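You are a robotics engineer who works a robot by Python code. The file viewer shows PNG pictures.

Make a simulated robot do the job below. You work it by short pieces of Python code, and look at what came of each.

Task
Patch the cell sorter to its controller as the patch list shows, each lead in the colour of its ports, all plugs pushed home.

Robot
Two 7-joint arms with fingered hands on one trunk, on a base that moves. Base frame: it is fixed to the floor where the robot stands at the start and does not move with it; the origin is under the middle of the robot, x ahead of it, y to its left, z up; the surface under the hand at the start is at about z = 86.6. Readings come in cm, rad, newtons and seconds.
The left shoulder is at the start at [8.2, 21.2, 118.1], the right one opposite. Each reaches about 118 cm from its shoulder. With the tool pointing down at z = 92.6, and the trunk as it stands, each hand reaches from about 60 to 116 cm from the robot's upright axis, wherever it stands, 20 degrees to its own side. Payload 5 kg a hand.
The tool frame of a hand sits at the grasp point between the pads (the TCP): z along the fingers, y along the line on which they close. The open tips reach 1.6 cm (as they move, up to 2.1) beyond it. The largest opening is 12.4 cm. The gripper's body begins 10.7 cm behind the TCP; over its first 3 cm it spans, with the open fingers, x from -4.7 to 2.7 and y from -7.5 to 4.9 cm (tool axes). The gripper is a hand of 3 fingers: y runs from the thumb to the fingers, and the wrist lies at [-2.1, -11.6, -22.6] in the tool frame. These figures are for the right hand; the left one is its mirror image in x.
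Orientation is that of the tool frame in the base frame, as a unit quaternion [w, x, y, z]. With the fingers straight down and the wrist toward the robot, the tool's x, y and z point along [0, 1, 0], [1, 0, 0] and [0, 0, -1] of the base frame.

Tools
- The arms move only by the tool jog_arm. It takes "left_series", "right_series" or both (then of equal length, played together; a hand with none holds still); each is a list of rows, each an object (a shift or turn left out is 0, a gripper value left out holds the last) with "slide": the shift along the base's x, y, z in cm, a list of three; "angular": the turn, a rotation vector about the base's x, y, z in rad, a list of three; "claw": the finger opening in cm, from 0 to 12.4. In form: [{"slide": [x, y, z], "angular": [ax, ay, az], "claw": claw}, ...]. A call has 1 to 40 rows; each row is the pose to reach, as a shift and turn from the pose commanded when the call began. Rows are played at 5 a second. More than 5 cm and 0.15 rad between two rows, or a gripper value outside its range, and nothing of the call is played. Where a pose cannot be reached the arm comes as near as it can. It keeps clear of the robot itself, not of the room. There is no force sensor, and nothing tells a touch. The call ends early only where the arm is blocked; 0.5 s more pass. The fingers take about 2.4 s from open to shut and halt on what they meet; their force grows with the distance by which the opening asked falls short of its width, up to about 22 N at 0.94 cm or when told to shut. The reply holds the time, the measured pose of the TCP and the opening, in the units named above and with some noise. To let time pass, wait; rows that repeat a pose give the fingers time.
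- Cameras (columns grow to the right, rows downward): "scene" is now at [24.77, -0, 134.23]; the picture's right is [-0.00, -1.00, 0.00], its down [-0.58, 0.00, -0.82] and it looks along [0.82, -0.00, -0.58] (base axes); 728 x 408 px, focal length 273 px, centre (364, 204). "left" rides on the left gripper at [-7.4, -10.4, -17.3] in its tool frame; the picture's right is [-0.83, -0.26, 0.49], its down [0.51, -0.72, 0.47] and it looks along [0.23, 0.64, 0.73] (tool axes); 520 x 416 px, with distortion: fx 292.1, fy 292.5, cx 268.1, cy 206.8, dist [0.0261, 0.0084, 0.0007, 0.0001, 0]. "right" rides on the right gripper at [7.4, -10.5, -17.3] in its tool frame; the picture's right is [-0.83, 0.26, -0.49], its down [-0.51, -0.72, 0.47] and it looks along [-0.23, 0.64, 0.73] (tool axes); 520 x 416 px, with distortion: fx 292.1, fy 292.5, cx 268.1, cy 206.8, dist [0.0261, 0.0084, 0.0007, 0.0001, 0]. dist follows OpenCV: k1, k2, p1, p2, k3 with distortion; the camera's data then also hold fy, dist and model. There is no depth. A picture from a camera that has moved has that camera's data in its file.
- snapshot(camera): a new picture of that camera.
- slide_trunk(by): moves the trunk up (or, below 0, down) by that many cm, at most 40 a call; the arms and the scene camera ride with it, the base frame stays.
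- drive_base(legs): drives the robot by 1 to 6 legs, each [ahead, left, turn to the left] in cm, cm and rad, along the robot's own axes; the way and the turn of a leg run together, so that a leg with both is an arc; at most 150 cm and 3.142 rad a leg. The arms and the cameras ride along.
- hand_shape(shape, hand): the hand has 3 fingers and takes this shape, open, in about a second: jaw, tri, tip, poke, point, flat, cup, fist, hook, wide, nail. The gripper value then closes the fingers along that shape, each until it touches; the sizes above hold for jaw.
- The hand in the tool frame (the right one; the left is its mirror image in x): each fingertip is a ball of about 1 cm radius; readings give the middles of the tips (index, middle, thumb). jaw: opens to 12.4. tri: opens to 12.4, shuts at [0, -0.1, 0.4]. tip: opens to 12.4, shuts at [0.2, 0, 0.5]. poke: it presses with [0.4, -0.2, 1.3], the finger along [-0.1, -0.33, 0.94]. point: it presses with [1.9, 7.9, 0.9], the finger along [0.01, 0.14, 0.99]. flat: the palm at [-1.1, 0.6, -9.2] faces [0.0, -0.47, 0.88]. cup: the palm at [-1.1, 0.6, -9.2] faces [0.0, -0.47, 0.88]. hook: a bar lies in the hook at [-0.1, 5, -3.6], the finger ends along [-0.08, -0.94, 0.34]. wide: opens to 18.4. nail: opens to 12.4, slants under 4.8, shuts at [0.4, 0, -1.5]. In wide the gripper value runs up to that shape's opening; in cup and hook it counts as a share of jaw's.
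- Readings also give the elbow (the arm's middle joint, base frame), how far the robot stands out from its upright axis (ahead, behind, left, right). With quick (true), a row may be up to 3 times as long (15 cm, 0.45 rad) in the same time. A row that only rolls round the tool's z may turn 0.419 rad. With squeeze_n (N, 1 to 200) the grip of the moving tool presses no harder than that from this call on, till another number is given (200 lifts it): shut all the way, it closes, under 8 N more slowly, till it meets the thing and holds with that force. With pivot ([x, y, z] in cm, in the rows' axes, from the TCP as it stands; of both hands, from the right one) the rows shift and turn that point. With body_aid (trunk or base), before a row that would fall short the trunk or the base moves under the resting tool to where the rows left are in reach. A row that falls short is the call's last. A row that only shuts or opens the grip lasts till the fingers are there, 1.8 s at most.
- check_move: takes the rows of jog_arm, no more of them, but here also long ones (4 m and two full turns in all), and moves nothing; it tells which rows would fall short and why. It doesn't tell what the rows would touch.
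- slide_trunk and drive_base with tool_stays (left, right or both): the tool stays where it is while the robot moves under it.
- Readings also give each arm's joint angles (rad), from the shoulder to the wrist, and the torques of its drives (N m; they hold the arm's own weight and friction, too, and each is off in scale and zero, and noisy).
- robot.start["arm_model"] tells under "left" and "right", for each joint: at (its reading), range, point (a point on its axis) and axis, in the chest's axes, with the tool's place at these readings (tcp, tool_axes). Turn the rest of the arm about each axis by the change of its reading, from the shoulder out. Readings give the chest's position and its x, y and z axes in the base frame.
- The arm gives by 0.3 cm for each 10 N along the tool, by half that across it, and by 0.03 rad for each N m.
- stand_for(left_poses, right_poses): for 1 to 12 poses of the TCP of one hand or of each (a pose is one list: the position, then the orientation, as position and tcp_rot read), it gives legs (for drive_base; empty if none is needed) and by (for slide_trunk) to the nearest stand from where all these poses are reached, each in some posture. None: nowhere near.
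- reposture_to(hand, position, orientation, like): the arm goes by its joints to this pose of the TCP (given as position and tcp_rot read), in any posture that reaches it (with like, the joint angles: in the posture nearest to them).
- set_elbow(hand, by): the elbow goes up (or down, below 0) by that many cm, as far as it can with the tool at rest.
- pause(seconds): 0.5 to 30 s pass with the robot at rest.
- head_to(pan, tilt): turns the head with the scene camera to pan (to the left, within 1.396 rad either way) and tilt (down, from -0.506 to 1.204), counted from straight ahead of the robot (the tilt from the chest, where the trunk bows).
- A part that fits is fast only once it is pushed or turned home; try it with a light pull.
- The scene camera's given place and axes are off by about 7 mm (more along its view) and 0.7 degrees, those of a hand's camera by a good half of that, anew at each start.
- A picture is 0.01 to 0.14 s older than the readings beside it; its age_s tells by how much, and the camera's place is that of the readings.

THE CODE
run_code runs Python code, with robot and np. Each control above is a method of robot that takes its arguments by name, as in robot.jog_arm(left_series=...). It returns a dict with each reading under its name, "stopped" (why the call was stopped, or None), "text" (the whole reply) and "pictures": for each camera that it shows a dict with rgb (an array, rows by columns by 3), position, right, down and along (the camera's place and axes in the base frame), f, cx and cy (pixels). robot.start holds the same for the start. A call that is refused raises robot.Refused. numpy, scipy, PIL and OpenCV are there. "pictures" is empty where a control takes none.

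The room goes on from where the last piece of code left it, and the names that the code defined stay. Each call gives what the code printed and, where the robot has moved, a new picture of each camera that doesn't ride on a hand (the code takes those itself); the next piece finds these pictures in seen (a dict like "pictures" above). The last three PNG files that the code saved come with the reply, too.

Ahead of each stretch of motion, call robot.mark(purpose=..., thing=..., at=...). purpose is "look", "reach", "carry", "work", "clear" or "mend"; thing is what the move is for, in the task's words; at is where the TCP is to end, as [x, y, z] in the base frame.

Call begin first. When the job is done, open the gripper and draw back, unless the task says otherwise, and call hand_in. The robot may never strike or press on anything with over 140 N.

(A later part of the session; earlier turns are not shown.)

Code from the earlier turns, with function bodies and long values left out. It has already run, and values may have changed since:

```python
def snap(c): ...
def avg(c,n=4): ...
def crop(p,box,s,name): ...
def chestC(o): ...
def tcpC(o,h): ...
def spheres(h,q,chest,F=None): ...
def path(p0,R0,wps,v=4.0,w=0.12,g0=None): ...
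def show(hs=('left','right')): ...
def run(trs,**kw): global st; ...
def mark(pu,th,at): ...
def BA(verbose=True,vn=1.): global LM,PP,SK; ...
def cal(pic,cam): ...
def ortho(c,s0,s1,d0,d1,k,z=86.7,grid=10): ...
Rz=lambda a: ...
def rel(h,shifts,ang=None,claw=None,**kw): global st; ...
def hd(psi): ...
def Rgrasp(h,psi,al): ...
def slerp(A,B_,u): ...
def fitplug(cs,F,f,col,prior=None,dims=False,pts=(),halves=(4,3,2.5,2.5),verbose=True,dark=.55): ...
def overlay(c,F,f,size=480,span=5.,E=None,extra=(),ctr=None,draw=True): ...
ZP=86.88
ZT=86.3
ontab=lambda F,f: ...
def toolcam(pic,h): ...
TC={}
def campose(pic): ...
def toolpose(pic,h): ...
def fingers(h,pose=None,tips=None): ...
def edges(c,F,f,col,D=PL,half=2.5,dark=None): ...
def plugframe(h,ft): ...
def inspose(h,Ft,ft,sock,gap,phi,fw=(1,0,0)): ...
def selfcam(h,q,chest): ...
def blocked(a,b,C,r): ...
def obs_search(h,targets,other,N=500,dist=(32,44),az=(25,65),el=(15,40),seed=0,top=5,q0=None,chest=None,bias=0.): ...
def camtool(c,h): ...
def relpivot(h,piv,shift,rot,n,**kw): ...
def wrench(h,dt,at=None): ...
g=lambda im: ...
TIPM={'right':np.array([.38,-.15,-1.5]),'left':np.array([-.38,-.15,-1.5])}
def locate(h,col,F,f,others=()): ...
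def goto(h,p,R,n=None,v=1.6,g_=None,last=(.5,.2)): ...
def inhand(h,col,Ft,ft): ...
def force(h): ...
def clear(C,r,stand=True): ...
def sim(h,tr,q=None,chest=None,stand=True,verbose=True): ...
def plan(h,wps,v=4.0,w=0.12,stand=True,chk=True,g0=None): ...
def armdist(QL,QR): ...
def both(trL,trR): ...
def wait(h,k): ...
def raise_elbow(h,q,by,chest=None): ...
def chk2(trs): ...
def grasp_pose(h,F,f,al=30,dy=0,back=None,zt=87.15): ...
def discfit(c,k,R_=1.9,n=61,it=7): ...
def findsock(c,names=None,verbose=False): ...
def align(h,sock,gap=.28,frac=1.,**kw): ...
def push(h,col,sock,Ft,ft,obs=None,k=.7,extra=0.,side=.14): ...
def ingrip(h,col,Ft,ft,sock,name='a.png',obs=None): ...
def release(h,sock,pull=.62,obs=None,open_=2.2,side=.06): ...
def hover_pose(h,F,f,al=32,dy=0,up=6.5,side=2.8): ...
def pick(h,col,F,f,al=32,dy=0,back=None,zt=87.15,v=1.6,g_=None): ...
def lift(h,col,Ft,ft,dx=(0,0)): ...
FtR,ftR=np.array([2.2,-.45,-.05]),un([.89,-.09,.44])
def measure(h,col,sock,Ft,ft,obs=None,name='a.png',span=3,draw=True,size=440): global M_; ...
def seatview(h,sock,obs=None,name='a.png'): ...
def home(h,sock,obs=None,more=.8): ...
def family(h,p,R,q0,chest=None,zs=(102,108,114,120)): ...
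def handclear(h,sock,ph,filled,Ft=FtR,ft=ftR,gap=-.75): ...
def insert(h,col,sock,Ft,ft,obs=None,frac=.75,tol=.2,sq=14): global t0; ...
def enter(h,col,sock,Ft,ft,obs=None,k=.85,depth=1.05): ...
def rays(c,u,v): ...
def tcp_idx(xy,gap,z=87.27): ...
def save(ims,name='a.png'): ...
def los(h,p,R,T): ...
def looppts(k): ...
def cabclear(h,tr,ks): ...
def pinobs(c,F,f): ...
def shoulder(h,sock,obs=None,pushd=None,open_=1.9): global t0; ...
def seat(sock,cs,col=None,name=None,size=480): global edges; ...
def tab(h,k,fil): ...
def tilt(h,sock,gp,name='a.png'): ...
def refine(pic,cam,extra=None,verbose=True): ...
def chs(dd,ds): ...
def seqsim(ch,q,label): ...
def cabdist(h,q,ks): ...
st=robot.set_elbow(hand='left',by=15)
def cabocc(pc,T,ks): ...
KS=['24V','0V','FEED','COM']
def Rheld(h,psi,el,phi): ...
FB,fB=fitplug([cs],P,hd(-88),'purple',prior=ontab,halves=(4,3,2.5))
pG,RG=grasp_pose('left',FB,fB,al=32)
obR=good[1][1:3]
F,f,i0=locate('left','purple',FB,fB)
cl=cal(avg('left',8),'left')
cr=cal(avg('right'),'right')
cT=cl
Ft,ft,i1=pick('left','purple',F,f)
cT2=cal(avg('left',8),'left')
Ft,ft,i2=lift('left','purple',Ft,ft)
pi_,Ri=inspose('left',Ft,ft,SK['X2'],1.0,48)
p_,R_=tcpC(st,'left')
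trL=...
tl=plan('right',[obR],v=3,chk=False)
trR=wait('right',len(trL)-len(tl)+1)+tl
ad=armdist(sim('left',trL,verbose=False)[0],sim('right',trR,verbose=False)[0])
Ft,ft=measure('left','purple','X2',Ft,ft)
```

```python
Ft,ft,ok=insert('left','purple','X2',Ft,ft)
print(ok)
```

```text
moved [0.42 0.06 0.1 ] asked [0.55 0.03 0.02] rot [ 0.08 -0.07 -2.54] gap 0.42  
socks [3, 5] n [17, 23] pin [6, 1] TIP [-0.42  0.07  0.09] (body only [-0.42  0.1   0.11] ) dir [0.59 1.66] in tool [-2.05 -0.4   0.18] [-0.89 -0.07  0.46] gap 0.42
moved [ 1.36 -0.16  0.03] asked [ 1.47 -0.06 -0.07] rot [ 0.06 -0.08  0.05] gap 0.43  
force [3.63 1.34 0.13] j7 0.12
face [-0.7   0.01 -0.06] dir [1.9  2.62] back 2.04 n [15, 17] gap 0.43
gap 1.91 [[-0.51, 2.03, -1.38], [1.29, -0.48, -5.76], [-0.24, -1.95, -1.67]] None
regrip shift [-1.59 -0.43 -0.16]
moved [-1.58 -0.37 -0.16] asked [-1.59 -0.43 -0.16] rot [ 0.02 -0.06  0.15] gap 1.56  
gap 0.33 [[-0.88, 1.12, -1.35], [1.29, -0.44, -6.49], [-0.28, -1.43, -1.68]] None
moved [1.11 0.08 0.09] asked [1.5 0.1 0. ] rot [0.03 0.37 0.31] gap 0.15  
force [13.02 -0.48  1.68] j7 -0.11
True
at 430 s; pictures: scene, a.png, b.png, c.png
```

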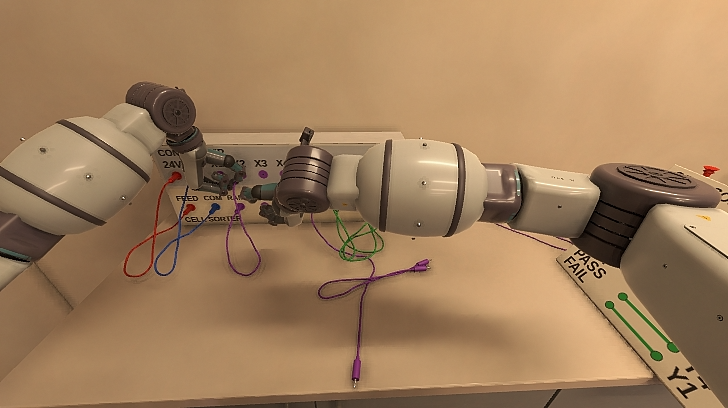

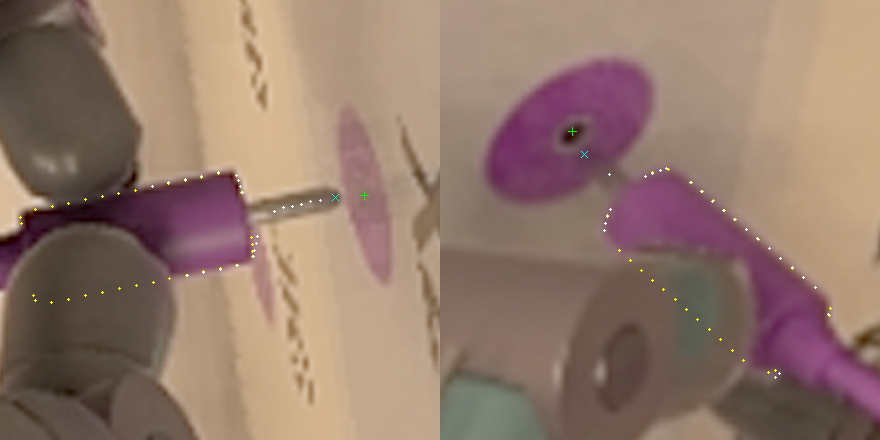

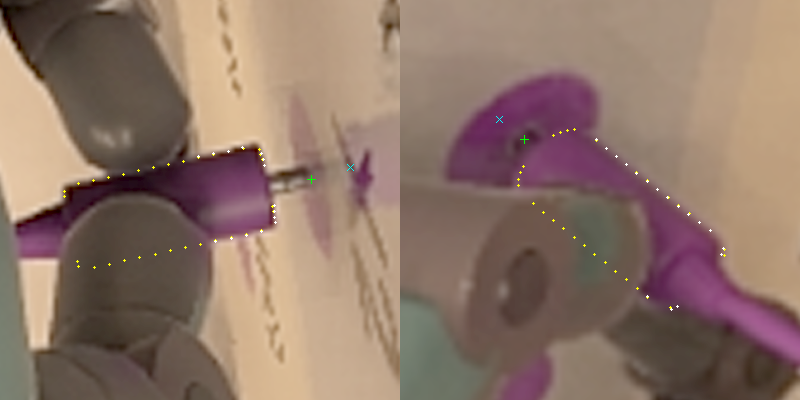

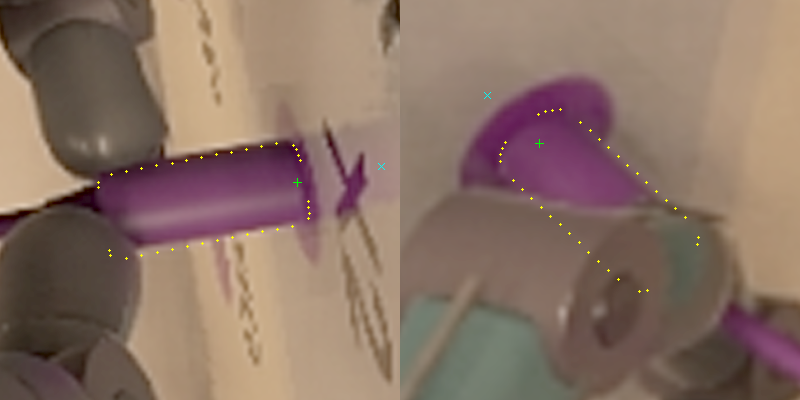

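```python
save(release('left','X2',pull=.6,side=.06))
cs_=[refine(avg(k,5),k) for k in('left','right')]
save([g(overlay(c,SK['X2'],np.array([1.,0,0]),span=2.6,ctr=SK['X2']-[1.3,0,0],size=480,draw=False)) for c in cs_],'b.png')
crop(cT2,(370,80,490,175),9,'c.png')
cs=cal(avg('scene',6),'scene')
Fn,fn=fitplug([cT,cT2,cs],np.array([27.2,86.7,ZP]),hd(-80),'purple',prior=ontab,halves=(4,3,2.5))
Ff,ff=fitplug([cT,cT2,cs],np.array([29.4,85.8,ZP]),hd(-58),'purple',prior=ontab,halves=(4,3,2.5))
```

```text
moved [ 0.07 -0.17 -0.14] asked [-0.6  -0.06  0.  ] rot [ 0.06 -0.08  0.05] gap 0.12  
force [-1.3  -1.68 -0.14] j7 -0.08
gap 2.21 [[-0.52, 2.23, -1.44], [1.37, -0.45, -5.67], [-0.3, -2.19, -1.66]] None
X2 gap 0.02 rear edge pts 3
left ['X1', 'X3'] shift [-0.   -0.    0.06] [-0.03  0.02 -0.04] res 0.20
right ['X3', 'X4', 'X5', 'JIG', 'START'] shift [-0.01  0.02  0.02] [ 0.05 -0.   -0.14] res 0.07
F [26.7  86.84 86.87] psi -98.9 el 0.8 sd [0.03 0.03 0.02] [1.24 0.66] n [18, 22, 24] off [-0.12 -0.08 -0.12] rms 1.35 
F [29.11 86.15 86.87] psi -63.7 el 0.5 sd [0.03 0.03 0.02] [0.66 0.52] n [23, 22, 24] off [ 0.14 -0.14  0.09] rms 0.90
at 431 s; pictures: scene, a.png, b.png, c.png
```

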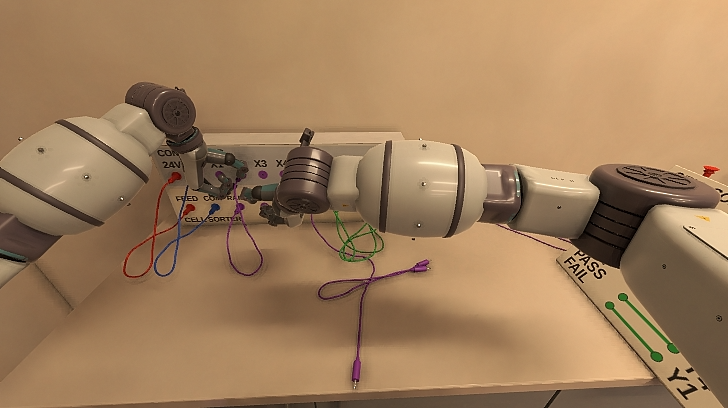

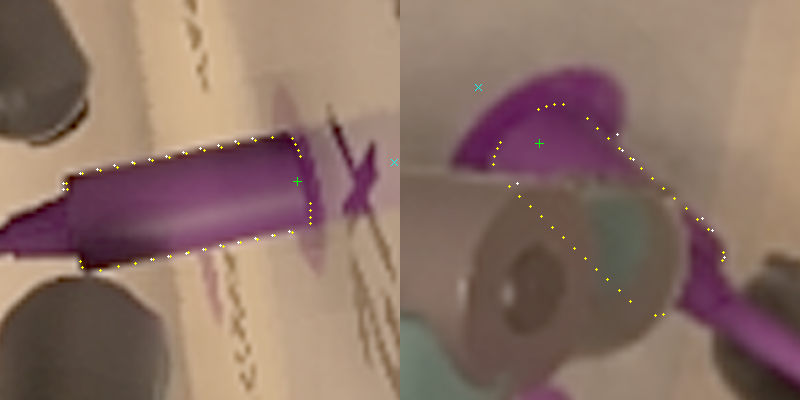

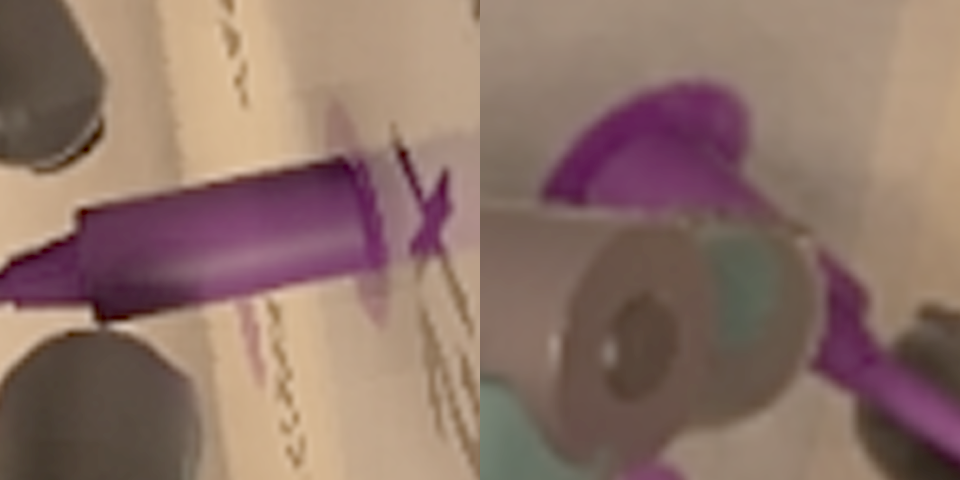

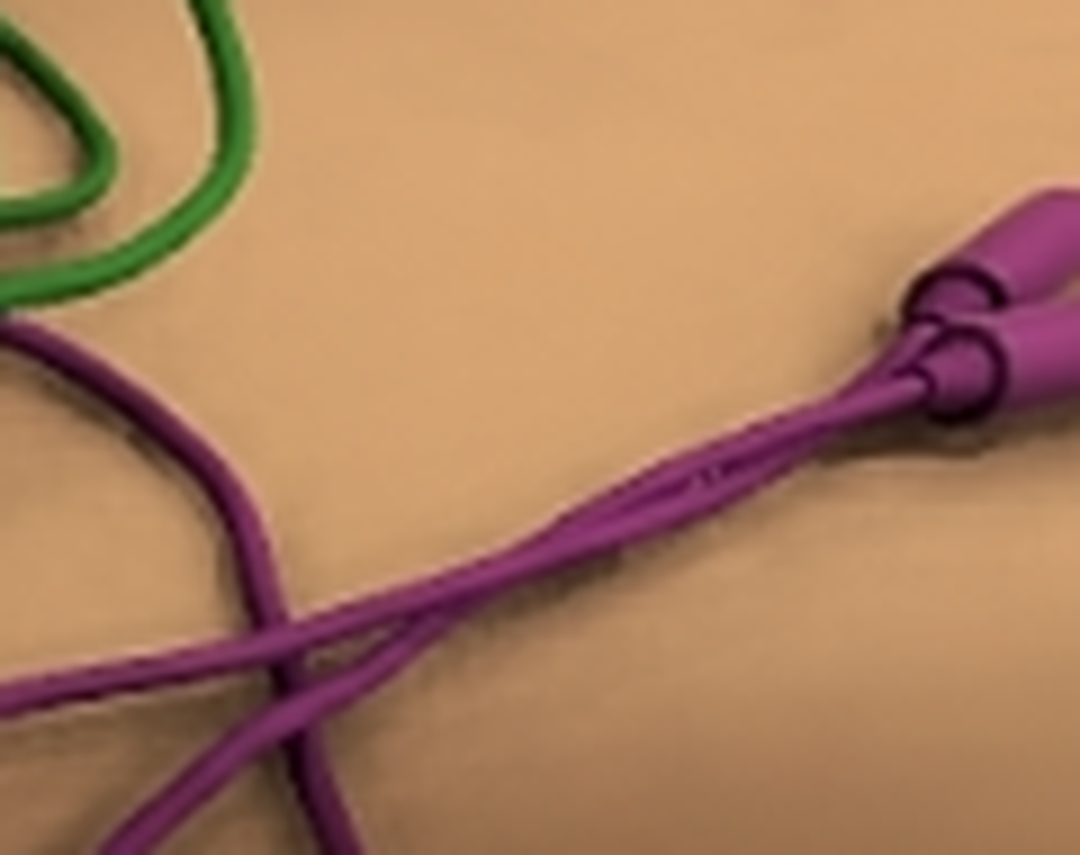

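```python
F,f=Ff,ff
hov,Rr=hover_pose('right',F,f,al=28);pG,RG=grasp_pose('right',F,f,al=28)
p_,R_=tcpC(st,'right')
trR=path(p_,R_,[(np.array([26.,112,108]),slerp(R_,Rr,.25),2.4),(np.array([25.,96,104]),slerp(R_,Rr,.7),3),(hov,Rr,3.4)],4,.12,g0=2.4)
tr2=path(hov,Rr,[(pG,RG),(pG+[0,0,4],RG)],2,.1,g0=2.4)
for by in (0,10,16):
    q=raise_elbow('right',st['right_joint angles'],by) if by else st['right_joint angles']
    Q1=sim('right',trR,q=q)[0];Q2=sim('right',tr2,q=Q1[-1])[0];print(cabdist('right',Q2[3],['Y4','FAIL','PASS']))
pi_,Ri=inspose('right',FtR,ftR,SK['JIG'],0.,48)
tr3=path(pG+[0,0,4],RG,[(np.array([20.,100,108]),slerp(RG,Ri,.7)),(np.array([26.,124,100]),Ri),(pi_,Ri)],4,.12,g0=0)
Q3=sim('right',tr3,q=Q2[-1])[0]
oth=[spheres('right',Q3[-1],chestC(st))]
KS=['24V','0V','FEED','COM','RAMP','X2']
out=obs_search('left',[SK['JIG']-[.6,0,0]],oth,N=4000,az=(30,76),el=(5,40),dist=(30,48),top=0,q0=[1.35,1.21,-.68,1.12,2.37,-1.58,1.33])
good=[o for o in out if cabdist('left',o[3],KS)>3 and o[4]['vis']>1 and o[4]['ad']>5 and cabocc(o[1]+o[2]@TC['left'][0],SK['JIG']-[.6,0,0],KS)>1.8]
for o in good[:8]: print('%.2f'%o[0],o[1],o[3],{k:(float(v) if k!='uv' else v) for k,v in o[4].items()},'%.1f %.1f'%(cabdist('left',o[3],KS),cabocc(o[1]+o[2]@TC['left'][0],SK['JIG']-[.6,0,0],KS)))
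```

```text
right rows 16 err 0.000 lim 0.02 q [ 2.32  0.25 -2.06  1.34 -1.31  1.99  0.65] elbow [  8.  74. 126.] {'panel': (5.1, 15, 'w2'), 'plugs': (5.0, 15, 'w2'), 'selfcam': (2.4, 13, 'ua1')}
right rows 8 err 0.000 lim 0.02 q [ 2.28  0.3  -2.03  1.43 -1.35  1.98  0.72] elbow [  8.  71. 124.] {'table': (0.7, 4, 'tIP'), 'panel': (5.5, 0, 'w2'), 'plugs': (2.9, 2, 'w2'), 'selfcam': (2.1, 5, 'ua1')}
-0.0629513315612773
right rows 16 err 0.000 lim 0.11 q [ 2.39  0.2  -2.19  1.34 -1.22  1.9   0.62] elbow [  8.  76. 129.] {'panel': (5.2, 15, 'w2'), 'plugs': (5.1, 15, 'w2'), 'selfcam': (2.9, 14, 'ua1')}
right rows 8 err 0.000 lim 0.12 q [ 2.37  0.25 -2.19  1.43 -1.24  1.87  0.68] elbow [  8.  73. 128.] {'table': (0.7, 4, 'tIP'), 'panel': (5.6, 0, 'w2'), 'plugs': (3.0, 2, 'w2'), 'selfcam': (2.5, 4, 'ua1')}
-0.06295164641251372
right rows 16 err 0.000 lim 0.19 q [ 2.48  0.13 -2.36  1.34 -1.08  1.79  0.57] elbow [  8.  79. 133.] {'panel': (5.2, 15, 'w2'), 'plugs': (5.2, 15, 'w2'), 'selfcam': (3.5, 15, 'ua1')}
right rows 8 err 0.000 lim 0.19 q [ 2.47  0.16 -2.37  1.43 -1.1   1.74  0.63] elbow [  7.  77. 132.] {'table': (0.7, 4, 'tIP'), 'panel': (5.6, 0, 'w2'), 'plugs': (3.1, 2, 'w2'), 'selfcam': (3.2, 3, 'ua1')}
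-0.06295172857609899
right rows 21 err 0.000 lim 0.15 q [ 2.31 -0.09 -2.02  1.1  -1.41  1.03 -0.05] elbow [  9.  90. 126.] {'table': (3.3, 20, 'iDIP'), 'panel': (2.3, 20, 'cam'), 'plugs': (3.8, 20, 'tMCP'), 'selfcam': (3.3, 0, 'ua1')}
2.84 [ 25.67 138.76 101.12] [ 1.37  1.22 -0.73  1.57  2.23 -1.42  1.54] {'az': 61.0, 'el': 36.0, 'D': 35.0, 'cl': 9.2, 'm': 0.59, 'sc': 11.9, 'ad': 9.9, 'vis': 1.3, 'ang': 0.24, 'uv': [[419.0, 78.0]]} 4.5 3.3
2.96 [ 30.67 136.16 100.47] [ 1.4   1.26 -0.79  1.72  2.03 -1.11  2.01] {'az': 58.0, 'el': 37.0, 'D': 35.0, 'cl': 8.9, 'm': 0.79, 'sc': 12.3, 'ad': 6.8, 'vis': 1.1, 'ang': 0.33, 'uv': [[390.0, 171.0]]} 3.8 4.0
2.99 [ 29.07 134.77 101.96] [ 1.16  1.28 -0.67  1.74  2.42 -0.88  1.58] {'az': 55.0, 'el': 29.0, 'D': 35.0, 'cl': 8.1, 'm': 0.44, 'sc': 12.1, 'ad': 6.2, 'vis': 1.5, 'ang': 0.22, 'uv': [[347.0, 109.0]]} 3.5 2.7
3.02 [ 29.26 135.76 103.02] [ 1.28  1.31 -0.73  1.75  2.29 -0.98  1.91] {'az': 57.0, 'el': 32.0, 'D': 36.0, 'cl': 10.2, 'm': 0.57, 'sc': 12.3, 'ad': 6.0, 'vis': 1.4, 'ang': 0.27, 'uv': [[377.0, 134.0]]} 5.3 3.1
3.07 [ 29.29 134.26 100.26] [ 1.17  1.34 -0.73  1.85  2.26 -0.71  1.8 ] {'az': 50.0, 'el': 28.0, 'D': 35.0, 'cl': 7.2, 'm': 0.6, 'sc': 11.9, 'ad': 6.3, 'vis': 1.3, 'ang': 0.32, 'uv': [[361.0, 143.0]]} 3.7 3.7
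3.10 [ 25.77 141.96 105.17] [ 1.35  1.34 -0.7   1.64  2.27 -1.3   1.74] {'az': 60.0, 'el': 35.0, 'D': 42.0, 'cl': 13.3, 'm': 0.59, 'sc': 12.2, 'ad': 10.6, 'vis': 1.4, 'ang': 0.17, 'uv': [[402.0, 129.0]]} 8.1 3.2
3.12 [ 28.21 141.92 104.99] [ 1.27  1.35 -0.67  1.65  2.31 -1.11  1.59] {'az': 60.0, 'el': 34.0, 'D': 42.0, 'cl': 11.4, 'm': 0.55, 'sc': 12.2, 'ad': 10.1, 'vis': 1.4, 'ang': 0.17, 'uv': [[349.0, 145.0]]} 5.6 2.9
3.17 [ 26.18 140.9   99.08] [ 1.16  1.45 -0.72  1.81  2.26 -0.88  1.81] {'az': 54.0, 'el': 26.0, 'D': 40.0, 'cl': 7.1, 'm': 0.6, 'sc': 12.2, 'ad': 12.9, 'vis': 1.6, 'ang': 0.33, 'uv': [[408.0, 189.0]]} 5.0 2.5
at 431 s; pictures: none, as the robot has not moved
```

```python
obL=good[5][1:3]
hov,Rr=hover_pose('right',F,f,al=28,dy=24,side=2.4)
pG,RG=grasp_pose('right',F,f,al=28,dy=24)
mark('reach','purple lead plug (for JIG)',pG)
st=robot.set_elbow(hand='right',by=12);show(('right',))
p_,R_=tcpC(st,'right')
trR=plan('right',[(np.array([26.,112,108]),slerp(R_,Rr,.3),2.4),(np.array([25.,96,104]),slerp(R_,Rr,.75),3),(hov,Rr,3.6)],chk=False)
Q1=sim('right',trR,verbose=False)[0];Q2=sim('right',path(hov,Rr,[(pG,RG)],2,.1,g0=3),q=Q1[-1])[0];print(cabdist('right',Q2[-1],['Y4','Y2','Y1']))
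pl_,Rl_=tcpC(st,'left')
trL=plan('left',[(pl_-4.5*Rl_[:,2],Rl_,2.4),(np.array([32.,141,109]),slerp(Rl_,obL[1],.5),2.4),(obL[0],obL[1],2.4)],chk=False)
cabclear('left',trL[2:],KS)
ad=armdist(sim('left',trL,verbose=False)[0],Q1);print(ad)
chk2({'left':trL,'right':trR})
```

```text
right p [ 32.63 126.74 102.01] z [ 0.38  0.9  -0.21] x [ 0.83 -0.23  0.5 ] gap 2.41 q [ 2.32  0.34 -1.87  1.84 -2.19  0.74  0.34] elb [  7.    69.28 126.78]
right rows 14 err 0.000 lim 0.24 q [ 2.49  0.23 -2.25  1.59 -1.41  1.76  0.42] elbow [  7.  74. 133.] {'selfcam': (4.8, 11, 'ua1')}
right rows 4 err 0.000 lim 0.26 q [ 2.41  0.25 -2.29  1.63 -1.47  1.7   0.48] elbow [  8.  73. 130.] {'table': (0.7, 3, 'tIP'), 'selfcam': (4.6, 3, 'ua1')}
1.2016899771294731
left rows 9 err 0.000 lim 0.30 q [ 1.05  1.14 -0.19  1.64  2.04 -1.5   1.87] elbow [-21. 169. 102.] {'panel': (3.1, 0, 'tIP'), 'plugs': (2.2, 0, 'mDIP')}
cables left (np.float64(3.6), 0, 'iDIP', array([ 41.  , 145.69, 102.  ]))
(13.8, 0, 'tMCP', 'tIP')
check: every row is in reach
left
at 433 s; pictures: scene
```

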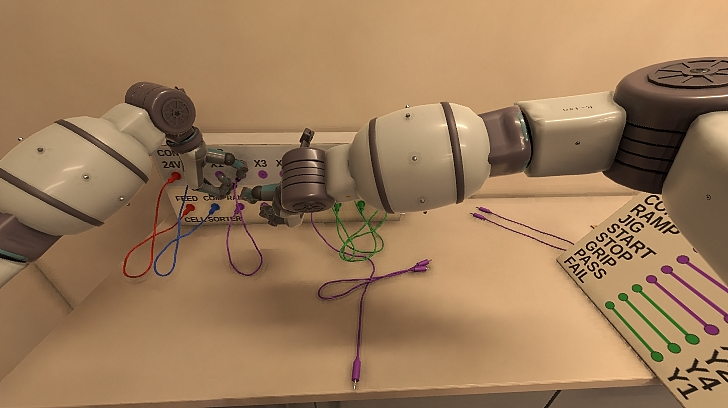

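```python
run({'left':trL,'right':trR})
cl=cal(avg('left',5),'left'); cr=cal(avg('right',5),'right'); cr['occ']=fingers('right',camtool(cr,'right'))
Ff,ff=fitplug([cr],Ff,ff,'purple',prior=ontab,halves=(5,4,3,2.5))
Fn,fn=fitplug([cr],Fn,hd(-92),'purple',prior=ontab,halves=(5,4,3,2.5))
save([g(overlay(cr,Ff,ff)),g(overlay(cr,Fn,fn))],'a.png');save([g(cr['rgb']),g(cl['rgb'])],'b.png')
save([g(ortho(cr,80,96,21,35,45,z=ZP,grid=2))],'c.png')
print(st['right_fingertips'])
```

```text
left miss [0.07 0.21 0.06] rot [ 0.21 -0.08  0.19]
right miss [-0.33 -0.32  0.08] rot [-0.17  0.18  0.01]
left p [ 25.83 142.16 105.23] z [ 0.06 -1.   -0.01] x [-0.98 -0.06 -0.17] gap 2.38 q [ 1.04  1.13 -0.17  1.64  2.03 -1.5   1.87] elb [-21.26 168.81 101.4 ]
right p [29.48 89.39 92.23] z [ 0.36 -0.3  -0.88] x [ 0.68 -0.56  0.47] gap 3.58 q [ 2.46  0.25 -2.21  1.6  -1.44  1.8   0.43] elb [  6.72  73.08 132.47]
F [29.46 86.15 86.88] psi -64.5 el 0.0 sd [0.02 0.02 0.02] [1.   0.57] n [21] off [-0.37] rms 0.70 
F [27.26 86.95 86.88] psi -55.0 el -0.0 sd [0.28 0.2  0.02] [35.86  0.57] n [4] off [0.] rms 0.22 
[[0.35, 2.75, -1.47], [-1.33, -0.38, -5.65], [0.19, -2.76, -1.63]]
at 436 s; pictures: scene, a.png, b.png, c.png
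```

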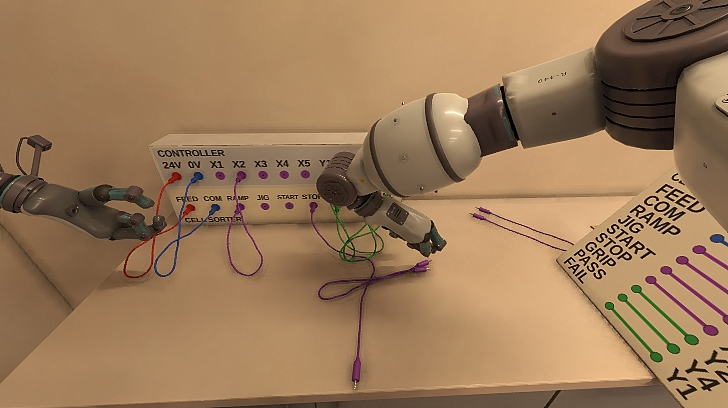

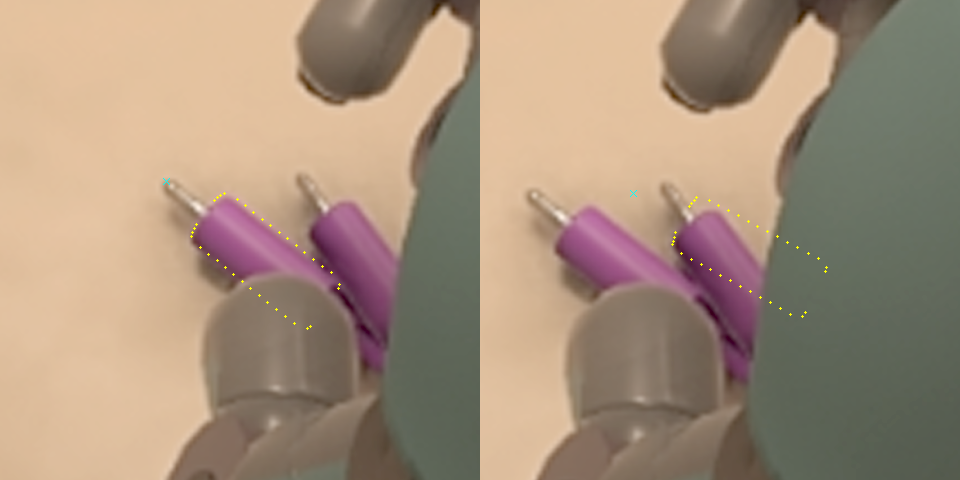

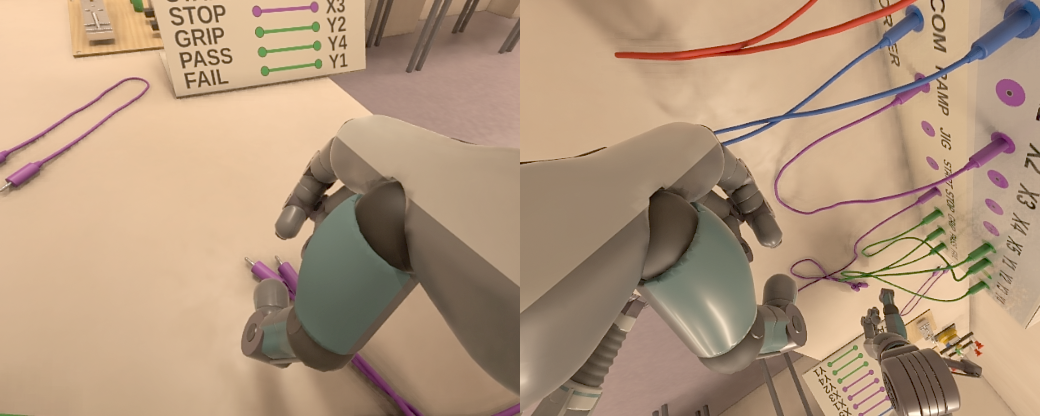

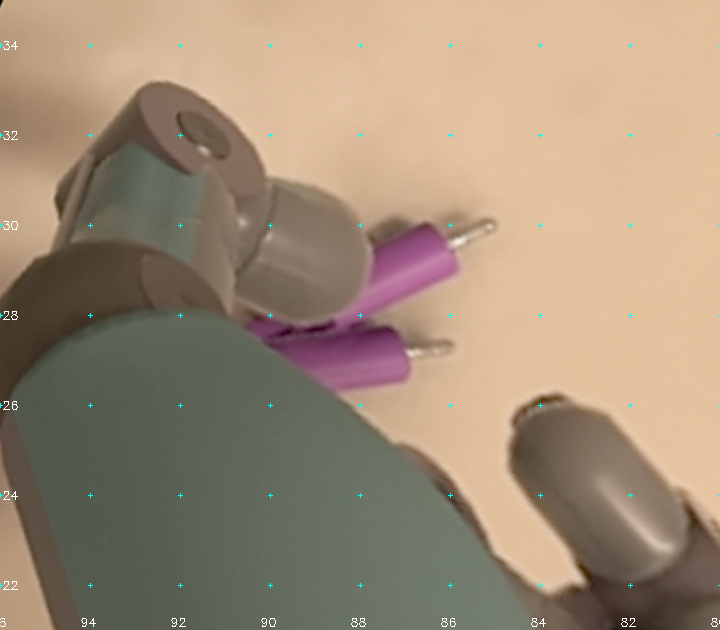

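```python
RG=Rgrasp('right',-40,28)
p0_,R0_=camtool(cr,'right');offc=tcpC(st,'right')[0]-p0_;print('off',offc)
def tcp_idx(xy,gap,z=87.3): return np.array([xy[0],xy[1],z])-RG@np.array([0.4,gap/2+0.95,-1.47])+offc
C0=np.array([27.5,90.2]);v0=np.array([28.81,84.73])-C0
arc=[C0+Rz(a)[:2,:2]@v0 for a in (0,9,18,27)]
wps=[(tcp_idx((28.4,84.6),3.6,89.),RG,3.6),(tcp_idx((28.4,84.6),3.6),RG,3.6)]+[(tcp_idx(a,3.6),RG,3.6) for a in arc[1:]]
p_,R_=tcpC(st,'right')
tr=path(p_,R_,wps[:1],1.8,.1,g0=3.6)+[(wps[0][0]*.45+wps[1][0]*.55,RG,3.6),wps[1],(tcp_idx(arc[0],3.6),RG,3.6)]+wps[2:]
sim('right',tr)
mark('work','purple lead plugs (part the two)',tr[-1][0])
run({'right':tr})
cl=cal(avg('left',5),'left'); cr=cal(avg('right',5),'right'); cr['occ']=fingers('right',camtool(cr,'right'))
save([g(ortho(cr,80,96,21,35,45,z=ZP,grid=2))],'c.png');save([g(overlay(cl,np.array([29,87,87.]),ff,draw=False,span=7))],'b.png')
p0_,R0_=camtool(cr,'right');print([p0_+R0_@np.array(t) for t in st['right_fingertips']])
```

```text
off [-0.11 -0.07  0.09]
right rows 10 err 0.000 lim 0.22 q [ 2.36  0.23 -2.24  1.48 -1.51  1.74  0.38] elbow [  8.  74. 127.] {'table': (0.9, 5, 'tIP'), 'plugs': (3.9, 9, 'cam'), 'selfcam': (4.7, 0, 'ua1')}
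right miss [ 0.15  0.2  -0.04] rot [ 0.04  0.13 -0.11]
right p [33.22 87.95 85.86] z [ 0.36 -0.3  -0.88] x [ 0.68 -0.57  0.47] gap 3.58 q [ 2.36  0.22 -2.25  1.46 -1.51  1.74  0.37] elb [  8.18  74.56 127.68]
[array([31.23, 85.97, 87.27]), array([30.61, 90.58, 90.17]), array([34.68, 90.5 , 87.41])]
at 438 s; pictures: scene, c.png, b.png
```

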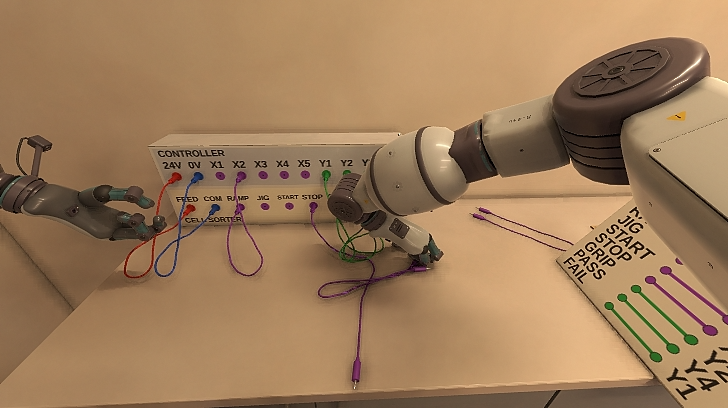

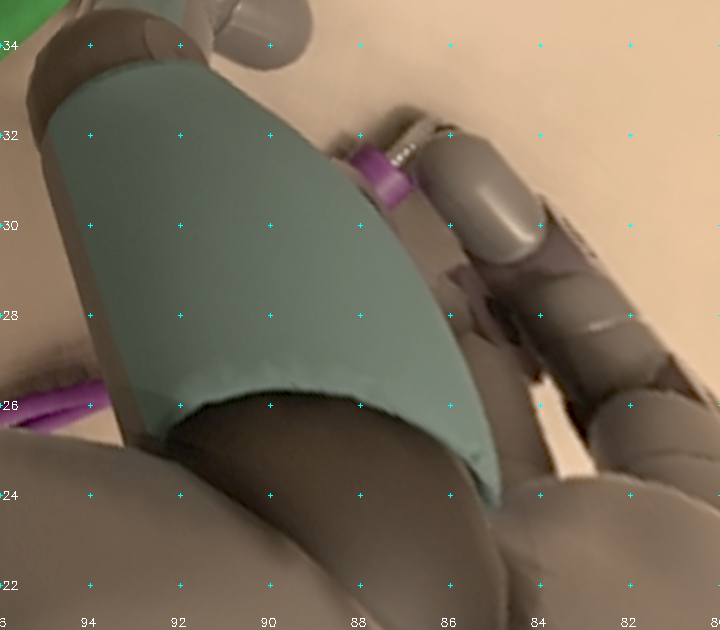

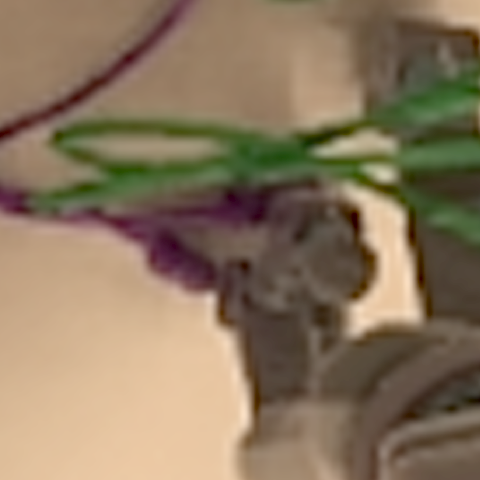

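```python
cs=cal(avg('scene',8),'scene')
crop(cs,(395,245,450,285),18,'a.png')
save([g(ortho(cs,80,96,21,35,45,z=ZP,grid=2))],'b.png')
Fn2,fn2=fitplug([cs,cl],np.array([27.2,86.9,ZP]),hd(-82),'purple',prior=ontab,halves=(4,3,2.5))
Fp2,fp2=fitplug([cr,cl],np.array([31.2,87.35,ZP]),hd(-41),'purple',prior=lambda F_,f_:np.r_[ontab(F_,f_),(f_-hd(-41))/.08],halves=(4,3,2.5))
save([g(overlay(cl,Fn2,fn2,span=5)),g(overlay(cr,Fp2,fp2,span=4))],'c.png')
```

```text
F [26.65 86.95 86.87] psi -88.5 el 0.1 sd [0.05 0.05 0.02] [1.6  0.57] n [29, 9] off [-0.28 -0.64] rms 0.63 
F [31.39 87.33 86.88] psi -45.1 el 0.1 sd [0.02 0.02 0.02] [1.6  0.57] n [11, 0] off [-0.36 -0.  ] rms 0.48
at 438 s; pictures: a.png, b.png, c.png
```

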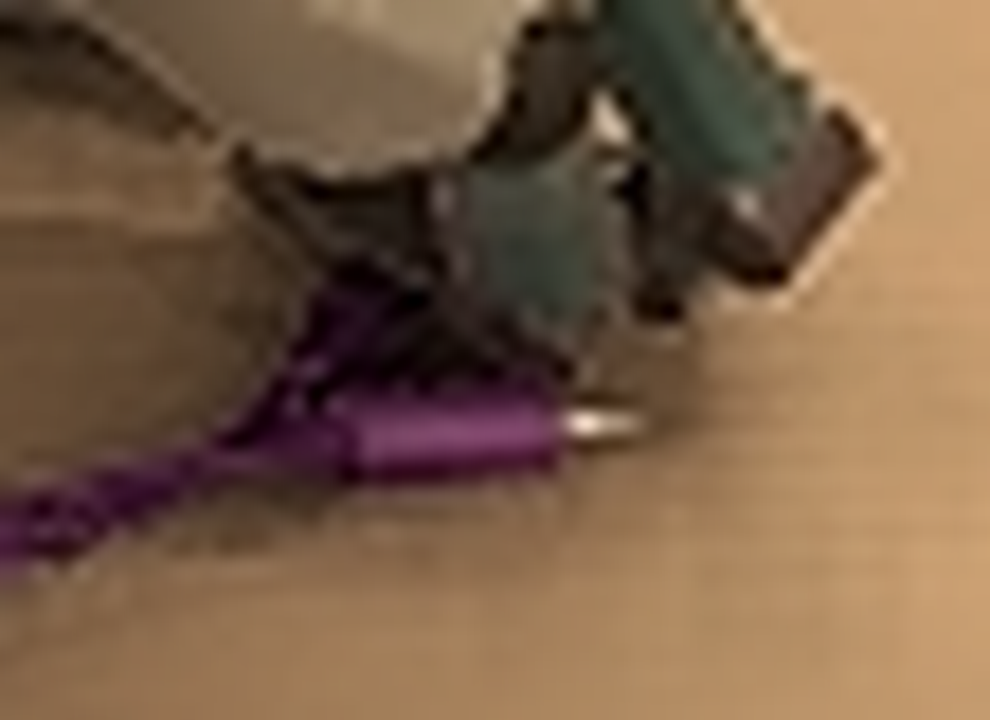

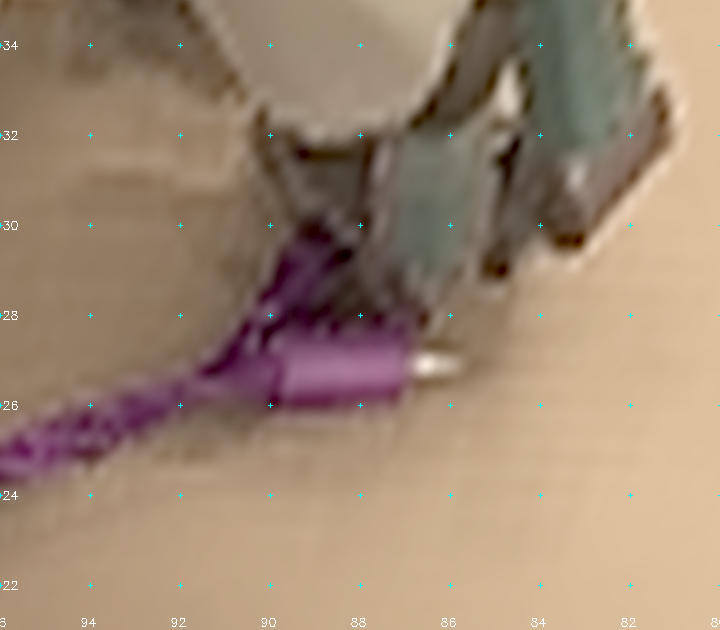

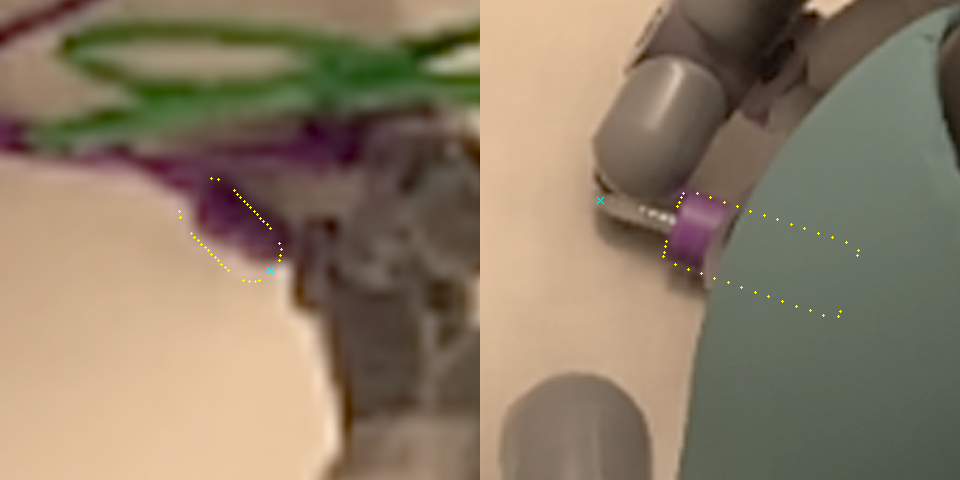

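```python
RG=Rgrasp('right',-42,29)
p0_,R0_=camtool(cr,'right');offc=tcpC(st,'right')[0]-p0_
tr=[(tcp_idx(xy,gp),RG,gp) for xy,gp in (((30.7,85.65),3.4),((30.1,85.9),3.1),((29.45,86.55),2.7),((28.85,87.2),2.2))]
sim('right',tr)
mark('reach','purple lead plug (for JIG)',tr[-1][0])
run({'right':tr})
cl=cal(avg('left',3),'left'); cr=cal(avg('right',5),'right'); cr['occ']=fingers('right',camtool(cr,'right'))
F,f=fitplug([cr],np.array([31.1,87.2,ZP]),hd(-46),'purple',prior=ontab,halves=(6,5,4,3,2.5))
p0_,R0_=camtool(cr,'right');tm=p0_+R0_@TIPM['right']; print('tips',tm,'back',(F-tm)@f, 'side',np.cross(f,tm-F)[2],[p0_+R0_@np.array(t) for t in st['right_fingertips']])
save([g(overlay(cr,F,f,span=4)),g(ortho(cr,80,96,21,35,35,z=ZP,grid=2))],'a.png')
```

```text
right rows 4 err 0.000 lim 0.26 q [ 2.37  0.23 -2.25  1.54 -1.48  1.75  0.47] elbow [  8.  74. 128.] {'table': (0.9, 3, 'tIP'), 'plugs': (4.0, 0, 'cam'), 'selfcam': (4.5, 3, 'ua1')}
right miss [ 0.1   0.01 -0.17] rot [ 0.16 -0.1   0.26]
right p [30.53 88.6  85.71] z [ 0.36 -0.32 -0.87] x [ 0.65 -0.58  0.48] gap 2.41 q [ 2.36  0.23 -2.24  1.54 -1.49  1.75  0.47] elb [  8.2   74.19 127.81]
F [30.93 87.25 86.88] psi -51.9 el 0.0 sd [0.07 0.08 0.02] [2.51 0.57] n [8] off [-0.54] rms 0.62 
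tips [30.31 89.09 87.29] back 1.8299575397249666 side 0.6424002975908796 [array([28.89, 87.53, 87.47]), array([27.52, 91.91, 91.08]), array([31.32, 90.62, 87.56])]
at 440 s; pictures: scene, a.png
```

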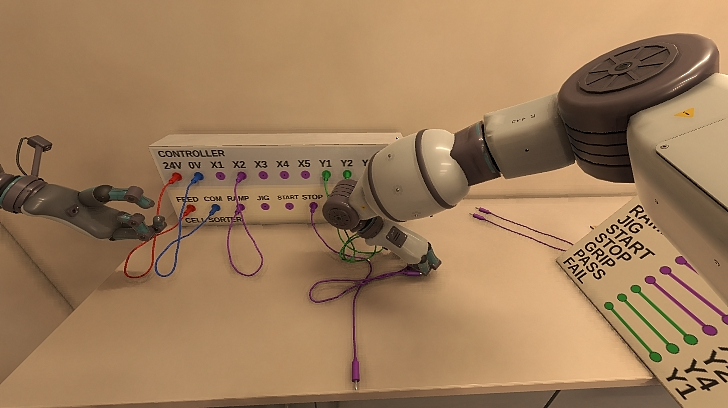

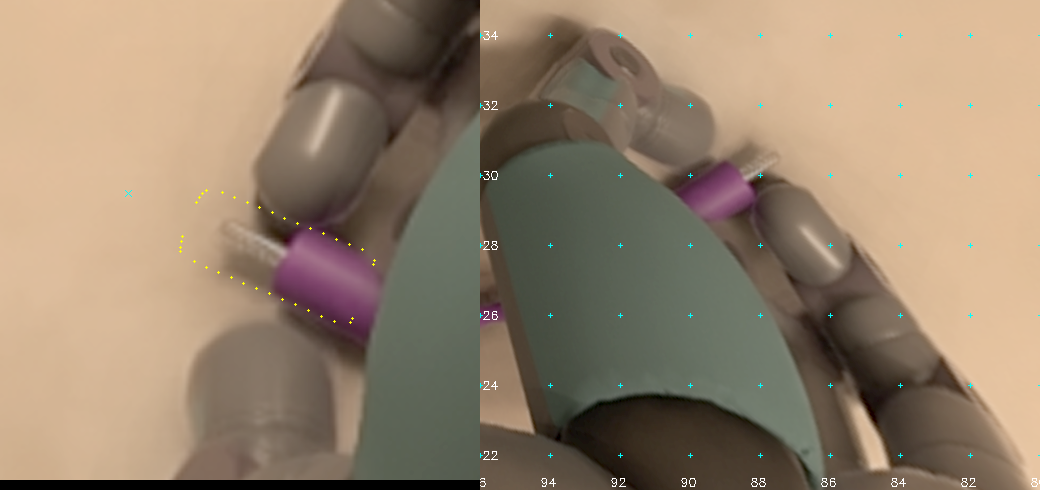

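```python
cs=cal(avg('scene',8),'scene');cr=cal(avg('right',6),'right'); cr['occ']=fingers('right',camtool(cr,'right'))
F,f=fitplug([cr],np.array([29.7,88.5,ZP]),hd(-60),'purple',prior=ontab,halves=(5,4,3,2.5))
p0_,R0_=camtool(cr,'right');tm=p0_+R0_@TIPM['right'];T=[p0_+R0_@np.array(t) for t in st['right_fingertips']]
for t in (T[0],T[2],tm): print('station %.2f side %.2f z %.2f'%((t-F)@f,np.cross(f,t-F)[2],t[2]-ZT))
save([g(overlay(cr,F,f,span=4))],'a.png')
save([g(ortho(cs,82,118,16,35,28,z=ZP,grid=2))],'b.png')
save([g(overlay(cl,np.array([28,89,87.]),ff,draw=False,span=7))],'c.png')
```

```text
F [29.86 88.55 86.88] psi -58.9 el 0.0 sd [0.02 0.02 0.02] [1.07 0.57] n [17] off [-0.87] rms 0.74 
station 0.41 side -1.45 z 1.06
station -0.97 side 2.24 z 1.14
station -0.18 side 0.57 z 0.88
at 441 s; pictures: a.png, b.png, c.png
```

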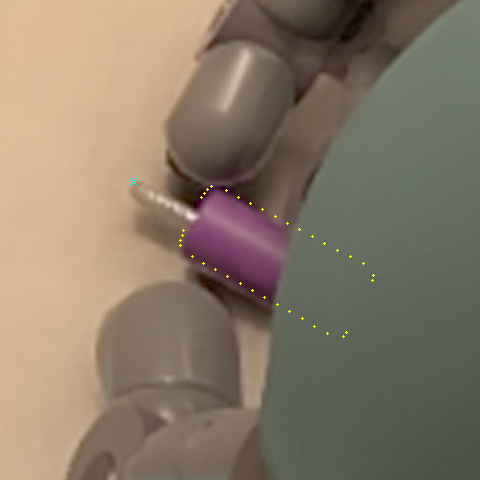

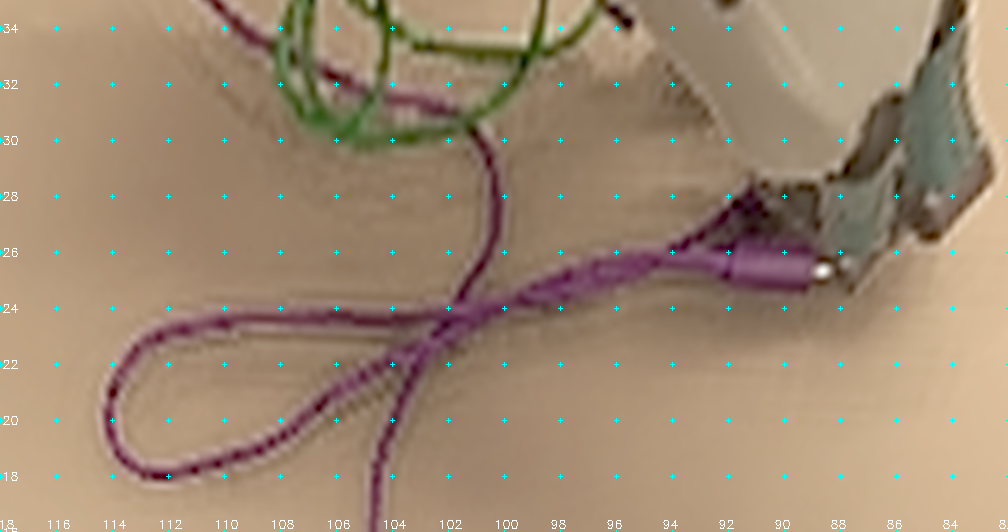

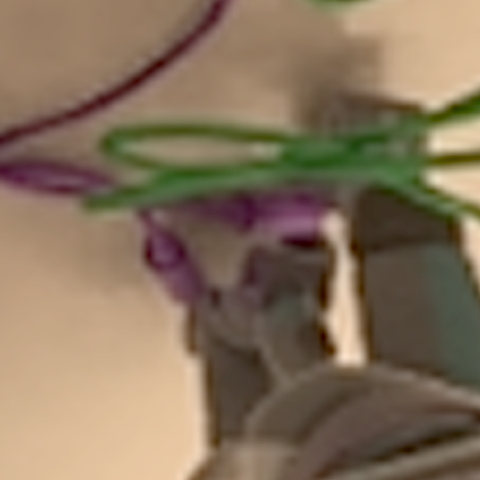

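```python
nP=np.array([-f[1],f[0],0])
rel('right',[-.4*nP+.1*f,-.75*nP+.1*f])
def lookP(F,f,nm='a.png'):
    cr=cal(avg('right',4),'right'); cr['occ']=fingers('right',camtool(cr,'right'))
    F,f=fitplug([cr],F,f,'purple',prior=ontab,halves=(6,5,4,3,2.5))
    p0_,R0_=camtool(cr,'right');tm=p0_+R0_@TIPM['right'];T=[p0_+R0_@np.array(t) for t in st['right_fingertips']]
    for t in (T[0],T[2],tm): print('station %.2f side %.2f z %.2f'%((t-F)@f,np.cross(f,t-F)[2],t[2]-ZT),t)
    cs=cal(avg('scene',6),'scene')
    save([g(overlay(cr,F,f,span=4)),g(ortho(cs,82,100,20,35,32,z=ZP,grid=2))],nm);return F,f
F,f=lookP(F-.2*nP,f)
```

```text
moved [-0.69 -0.44  0.07] asked [-0.59 -0.47  0.  ] rot [-0.01  0.08 -0.11] gap 2.28  
F [29.98 88.5  86.88] psi -58.5 el -0.0 sd [0.02 0.04 0.02] [1.58 0.57] n [10] off [-0.] rms 0.14 
station 0.74 side -2.38 z 1.03 [28.33 86.63 87.33]
station -0.73 side 1.69 z 1.16 [31.03 90.01 87.46]
station -0.02 side -0.24 z 1.08 [29.76 88.4  87.38]
at 442 s; pictures: scene, a.png
```

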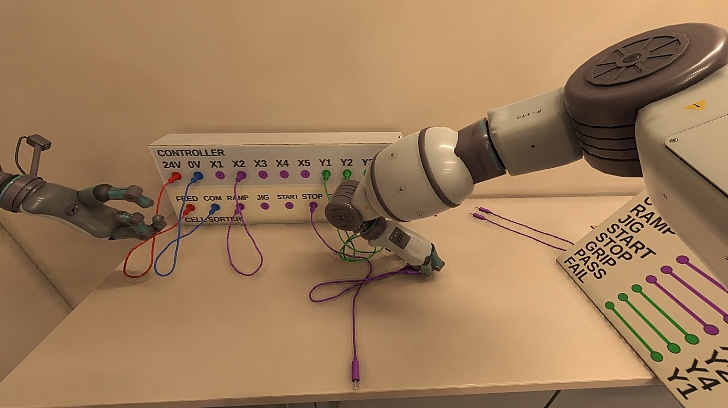

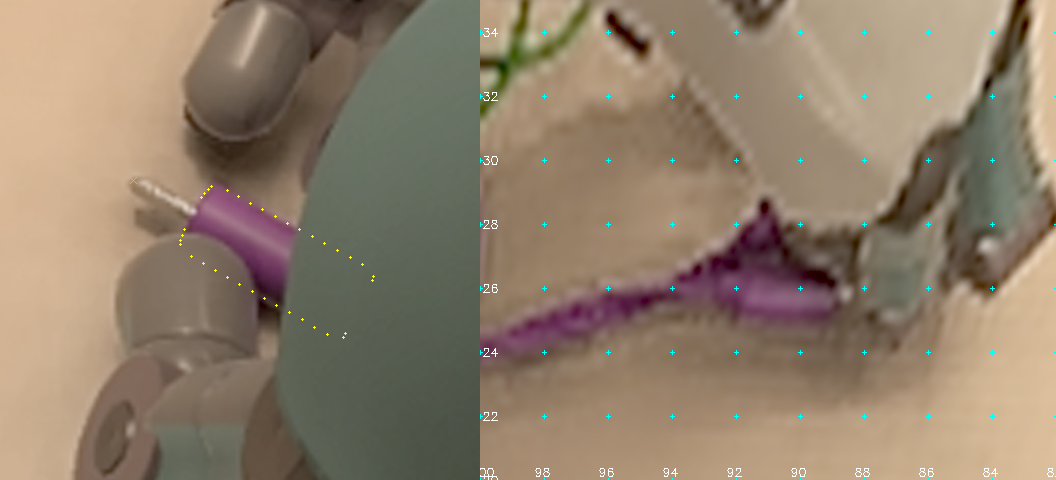

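```python
RG=Rgrasp('right',-49,29)
cr=cal(snap('right'),'right');p0_,R0_=camtool(cr,'right');offc=tcpC(st,'right')[0]-p0_
nP=np.array([-f[1],f[0],0])
p_,R_=tcpC(st,'right')
Rm=slerp(R_,RG,.5)
def tcp_idx2(P,R,gap,z=87.27): return np.array([P[0],P[1],z])-R@np.array([0.5,gap/2+0.95,-1.45])+offc
tr=[(tcp_idx2(F-.3*f-2.2*nP,Rm,2.3),Rm,2.3),(tcp_idx2(F-1.25*f-2.0*nP,RG,2.2),RG,2.2)]
sim('right',tr)
run({'right':tr})
F,f=lookP(F,f)
```

```text
right rows 2 err 0.000 lim 0.23 q [ 2.36  0.2  -2.24  1.49 -1.39  1.78  0.56] elbow [  9.  76. 127.] {'table': (0.7, 1, 'tIP'), 'plugs': (5.9, 1, 'w2'), 'selfcam': (3.8, 1, 'ua1')}
right miss [0.04 0.07 0.1 ] rot [0.19 0.35 0.19]
right p [29.26 89.87 85.76] z [ 0.31 -0.36 -0.88] x [ 0.58 -0.66  0.48] gap 2.28 q [ 2.36  0.2  -2.23  1.49 -1.39  1.78  0.55] elb [  8.57  75.26 127.54]
F [29.3  88.98 86.88] psi -65.2 el -0.0 sd [0.02 0.03 0.02] [0.74 0.57] n [17] off [0.26] rms 0.40 
station -0.50 side -2.01 z 1.01 [27.27 88.59 87.31]
station -1.98 side 2.16 z 1.13 [30.43 91.68 87.43]
station -1.29 side 0.23 z 1.06 [28.96 90.25 87.36]
at 443 s; pictures: scene, a.png
```

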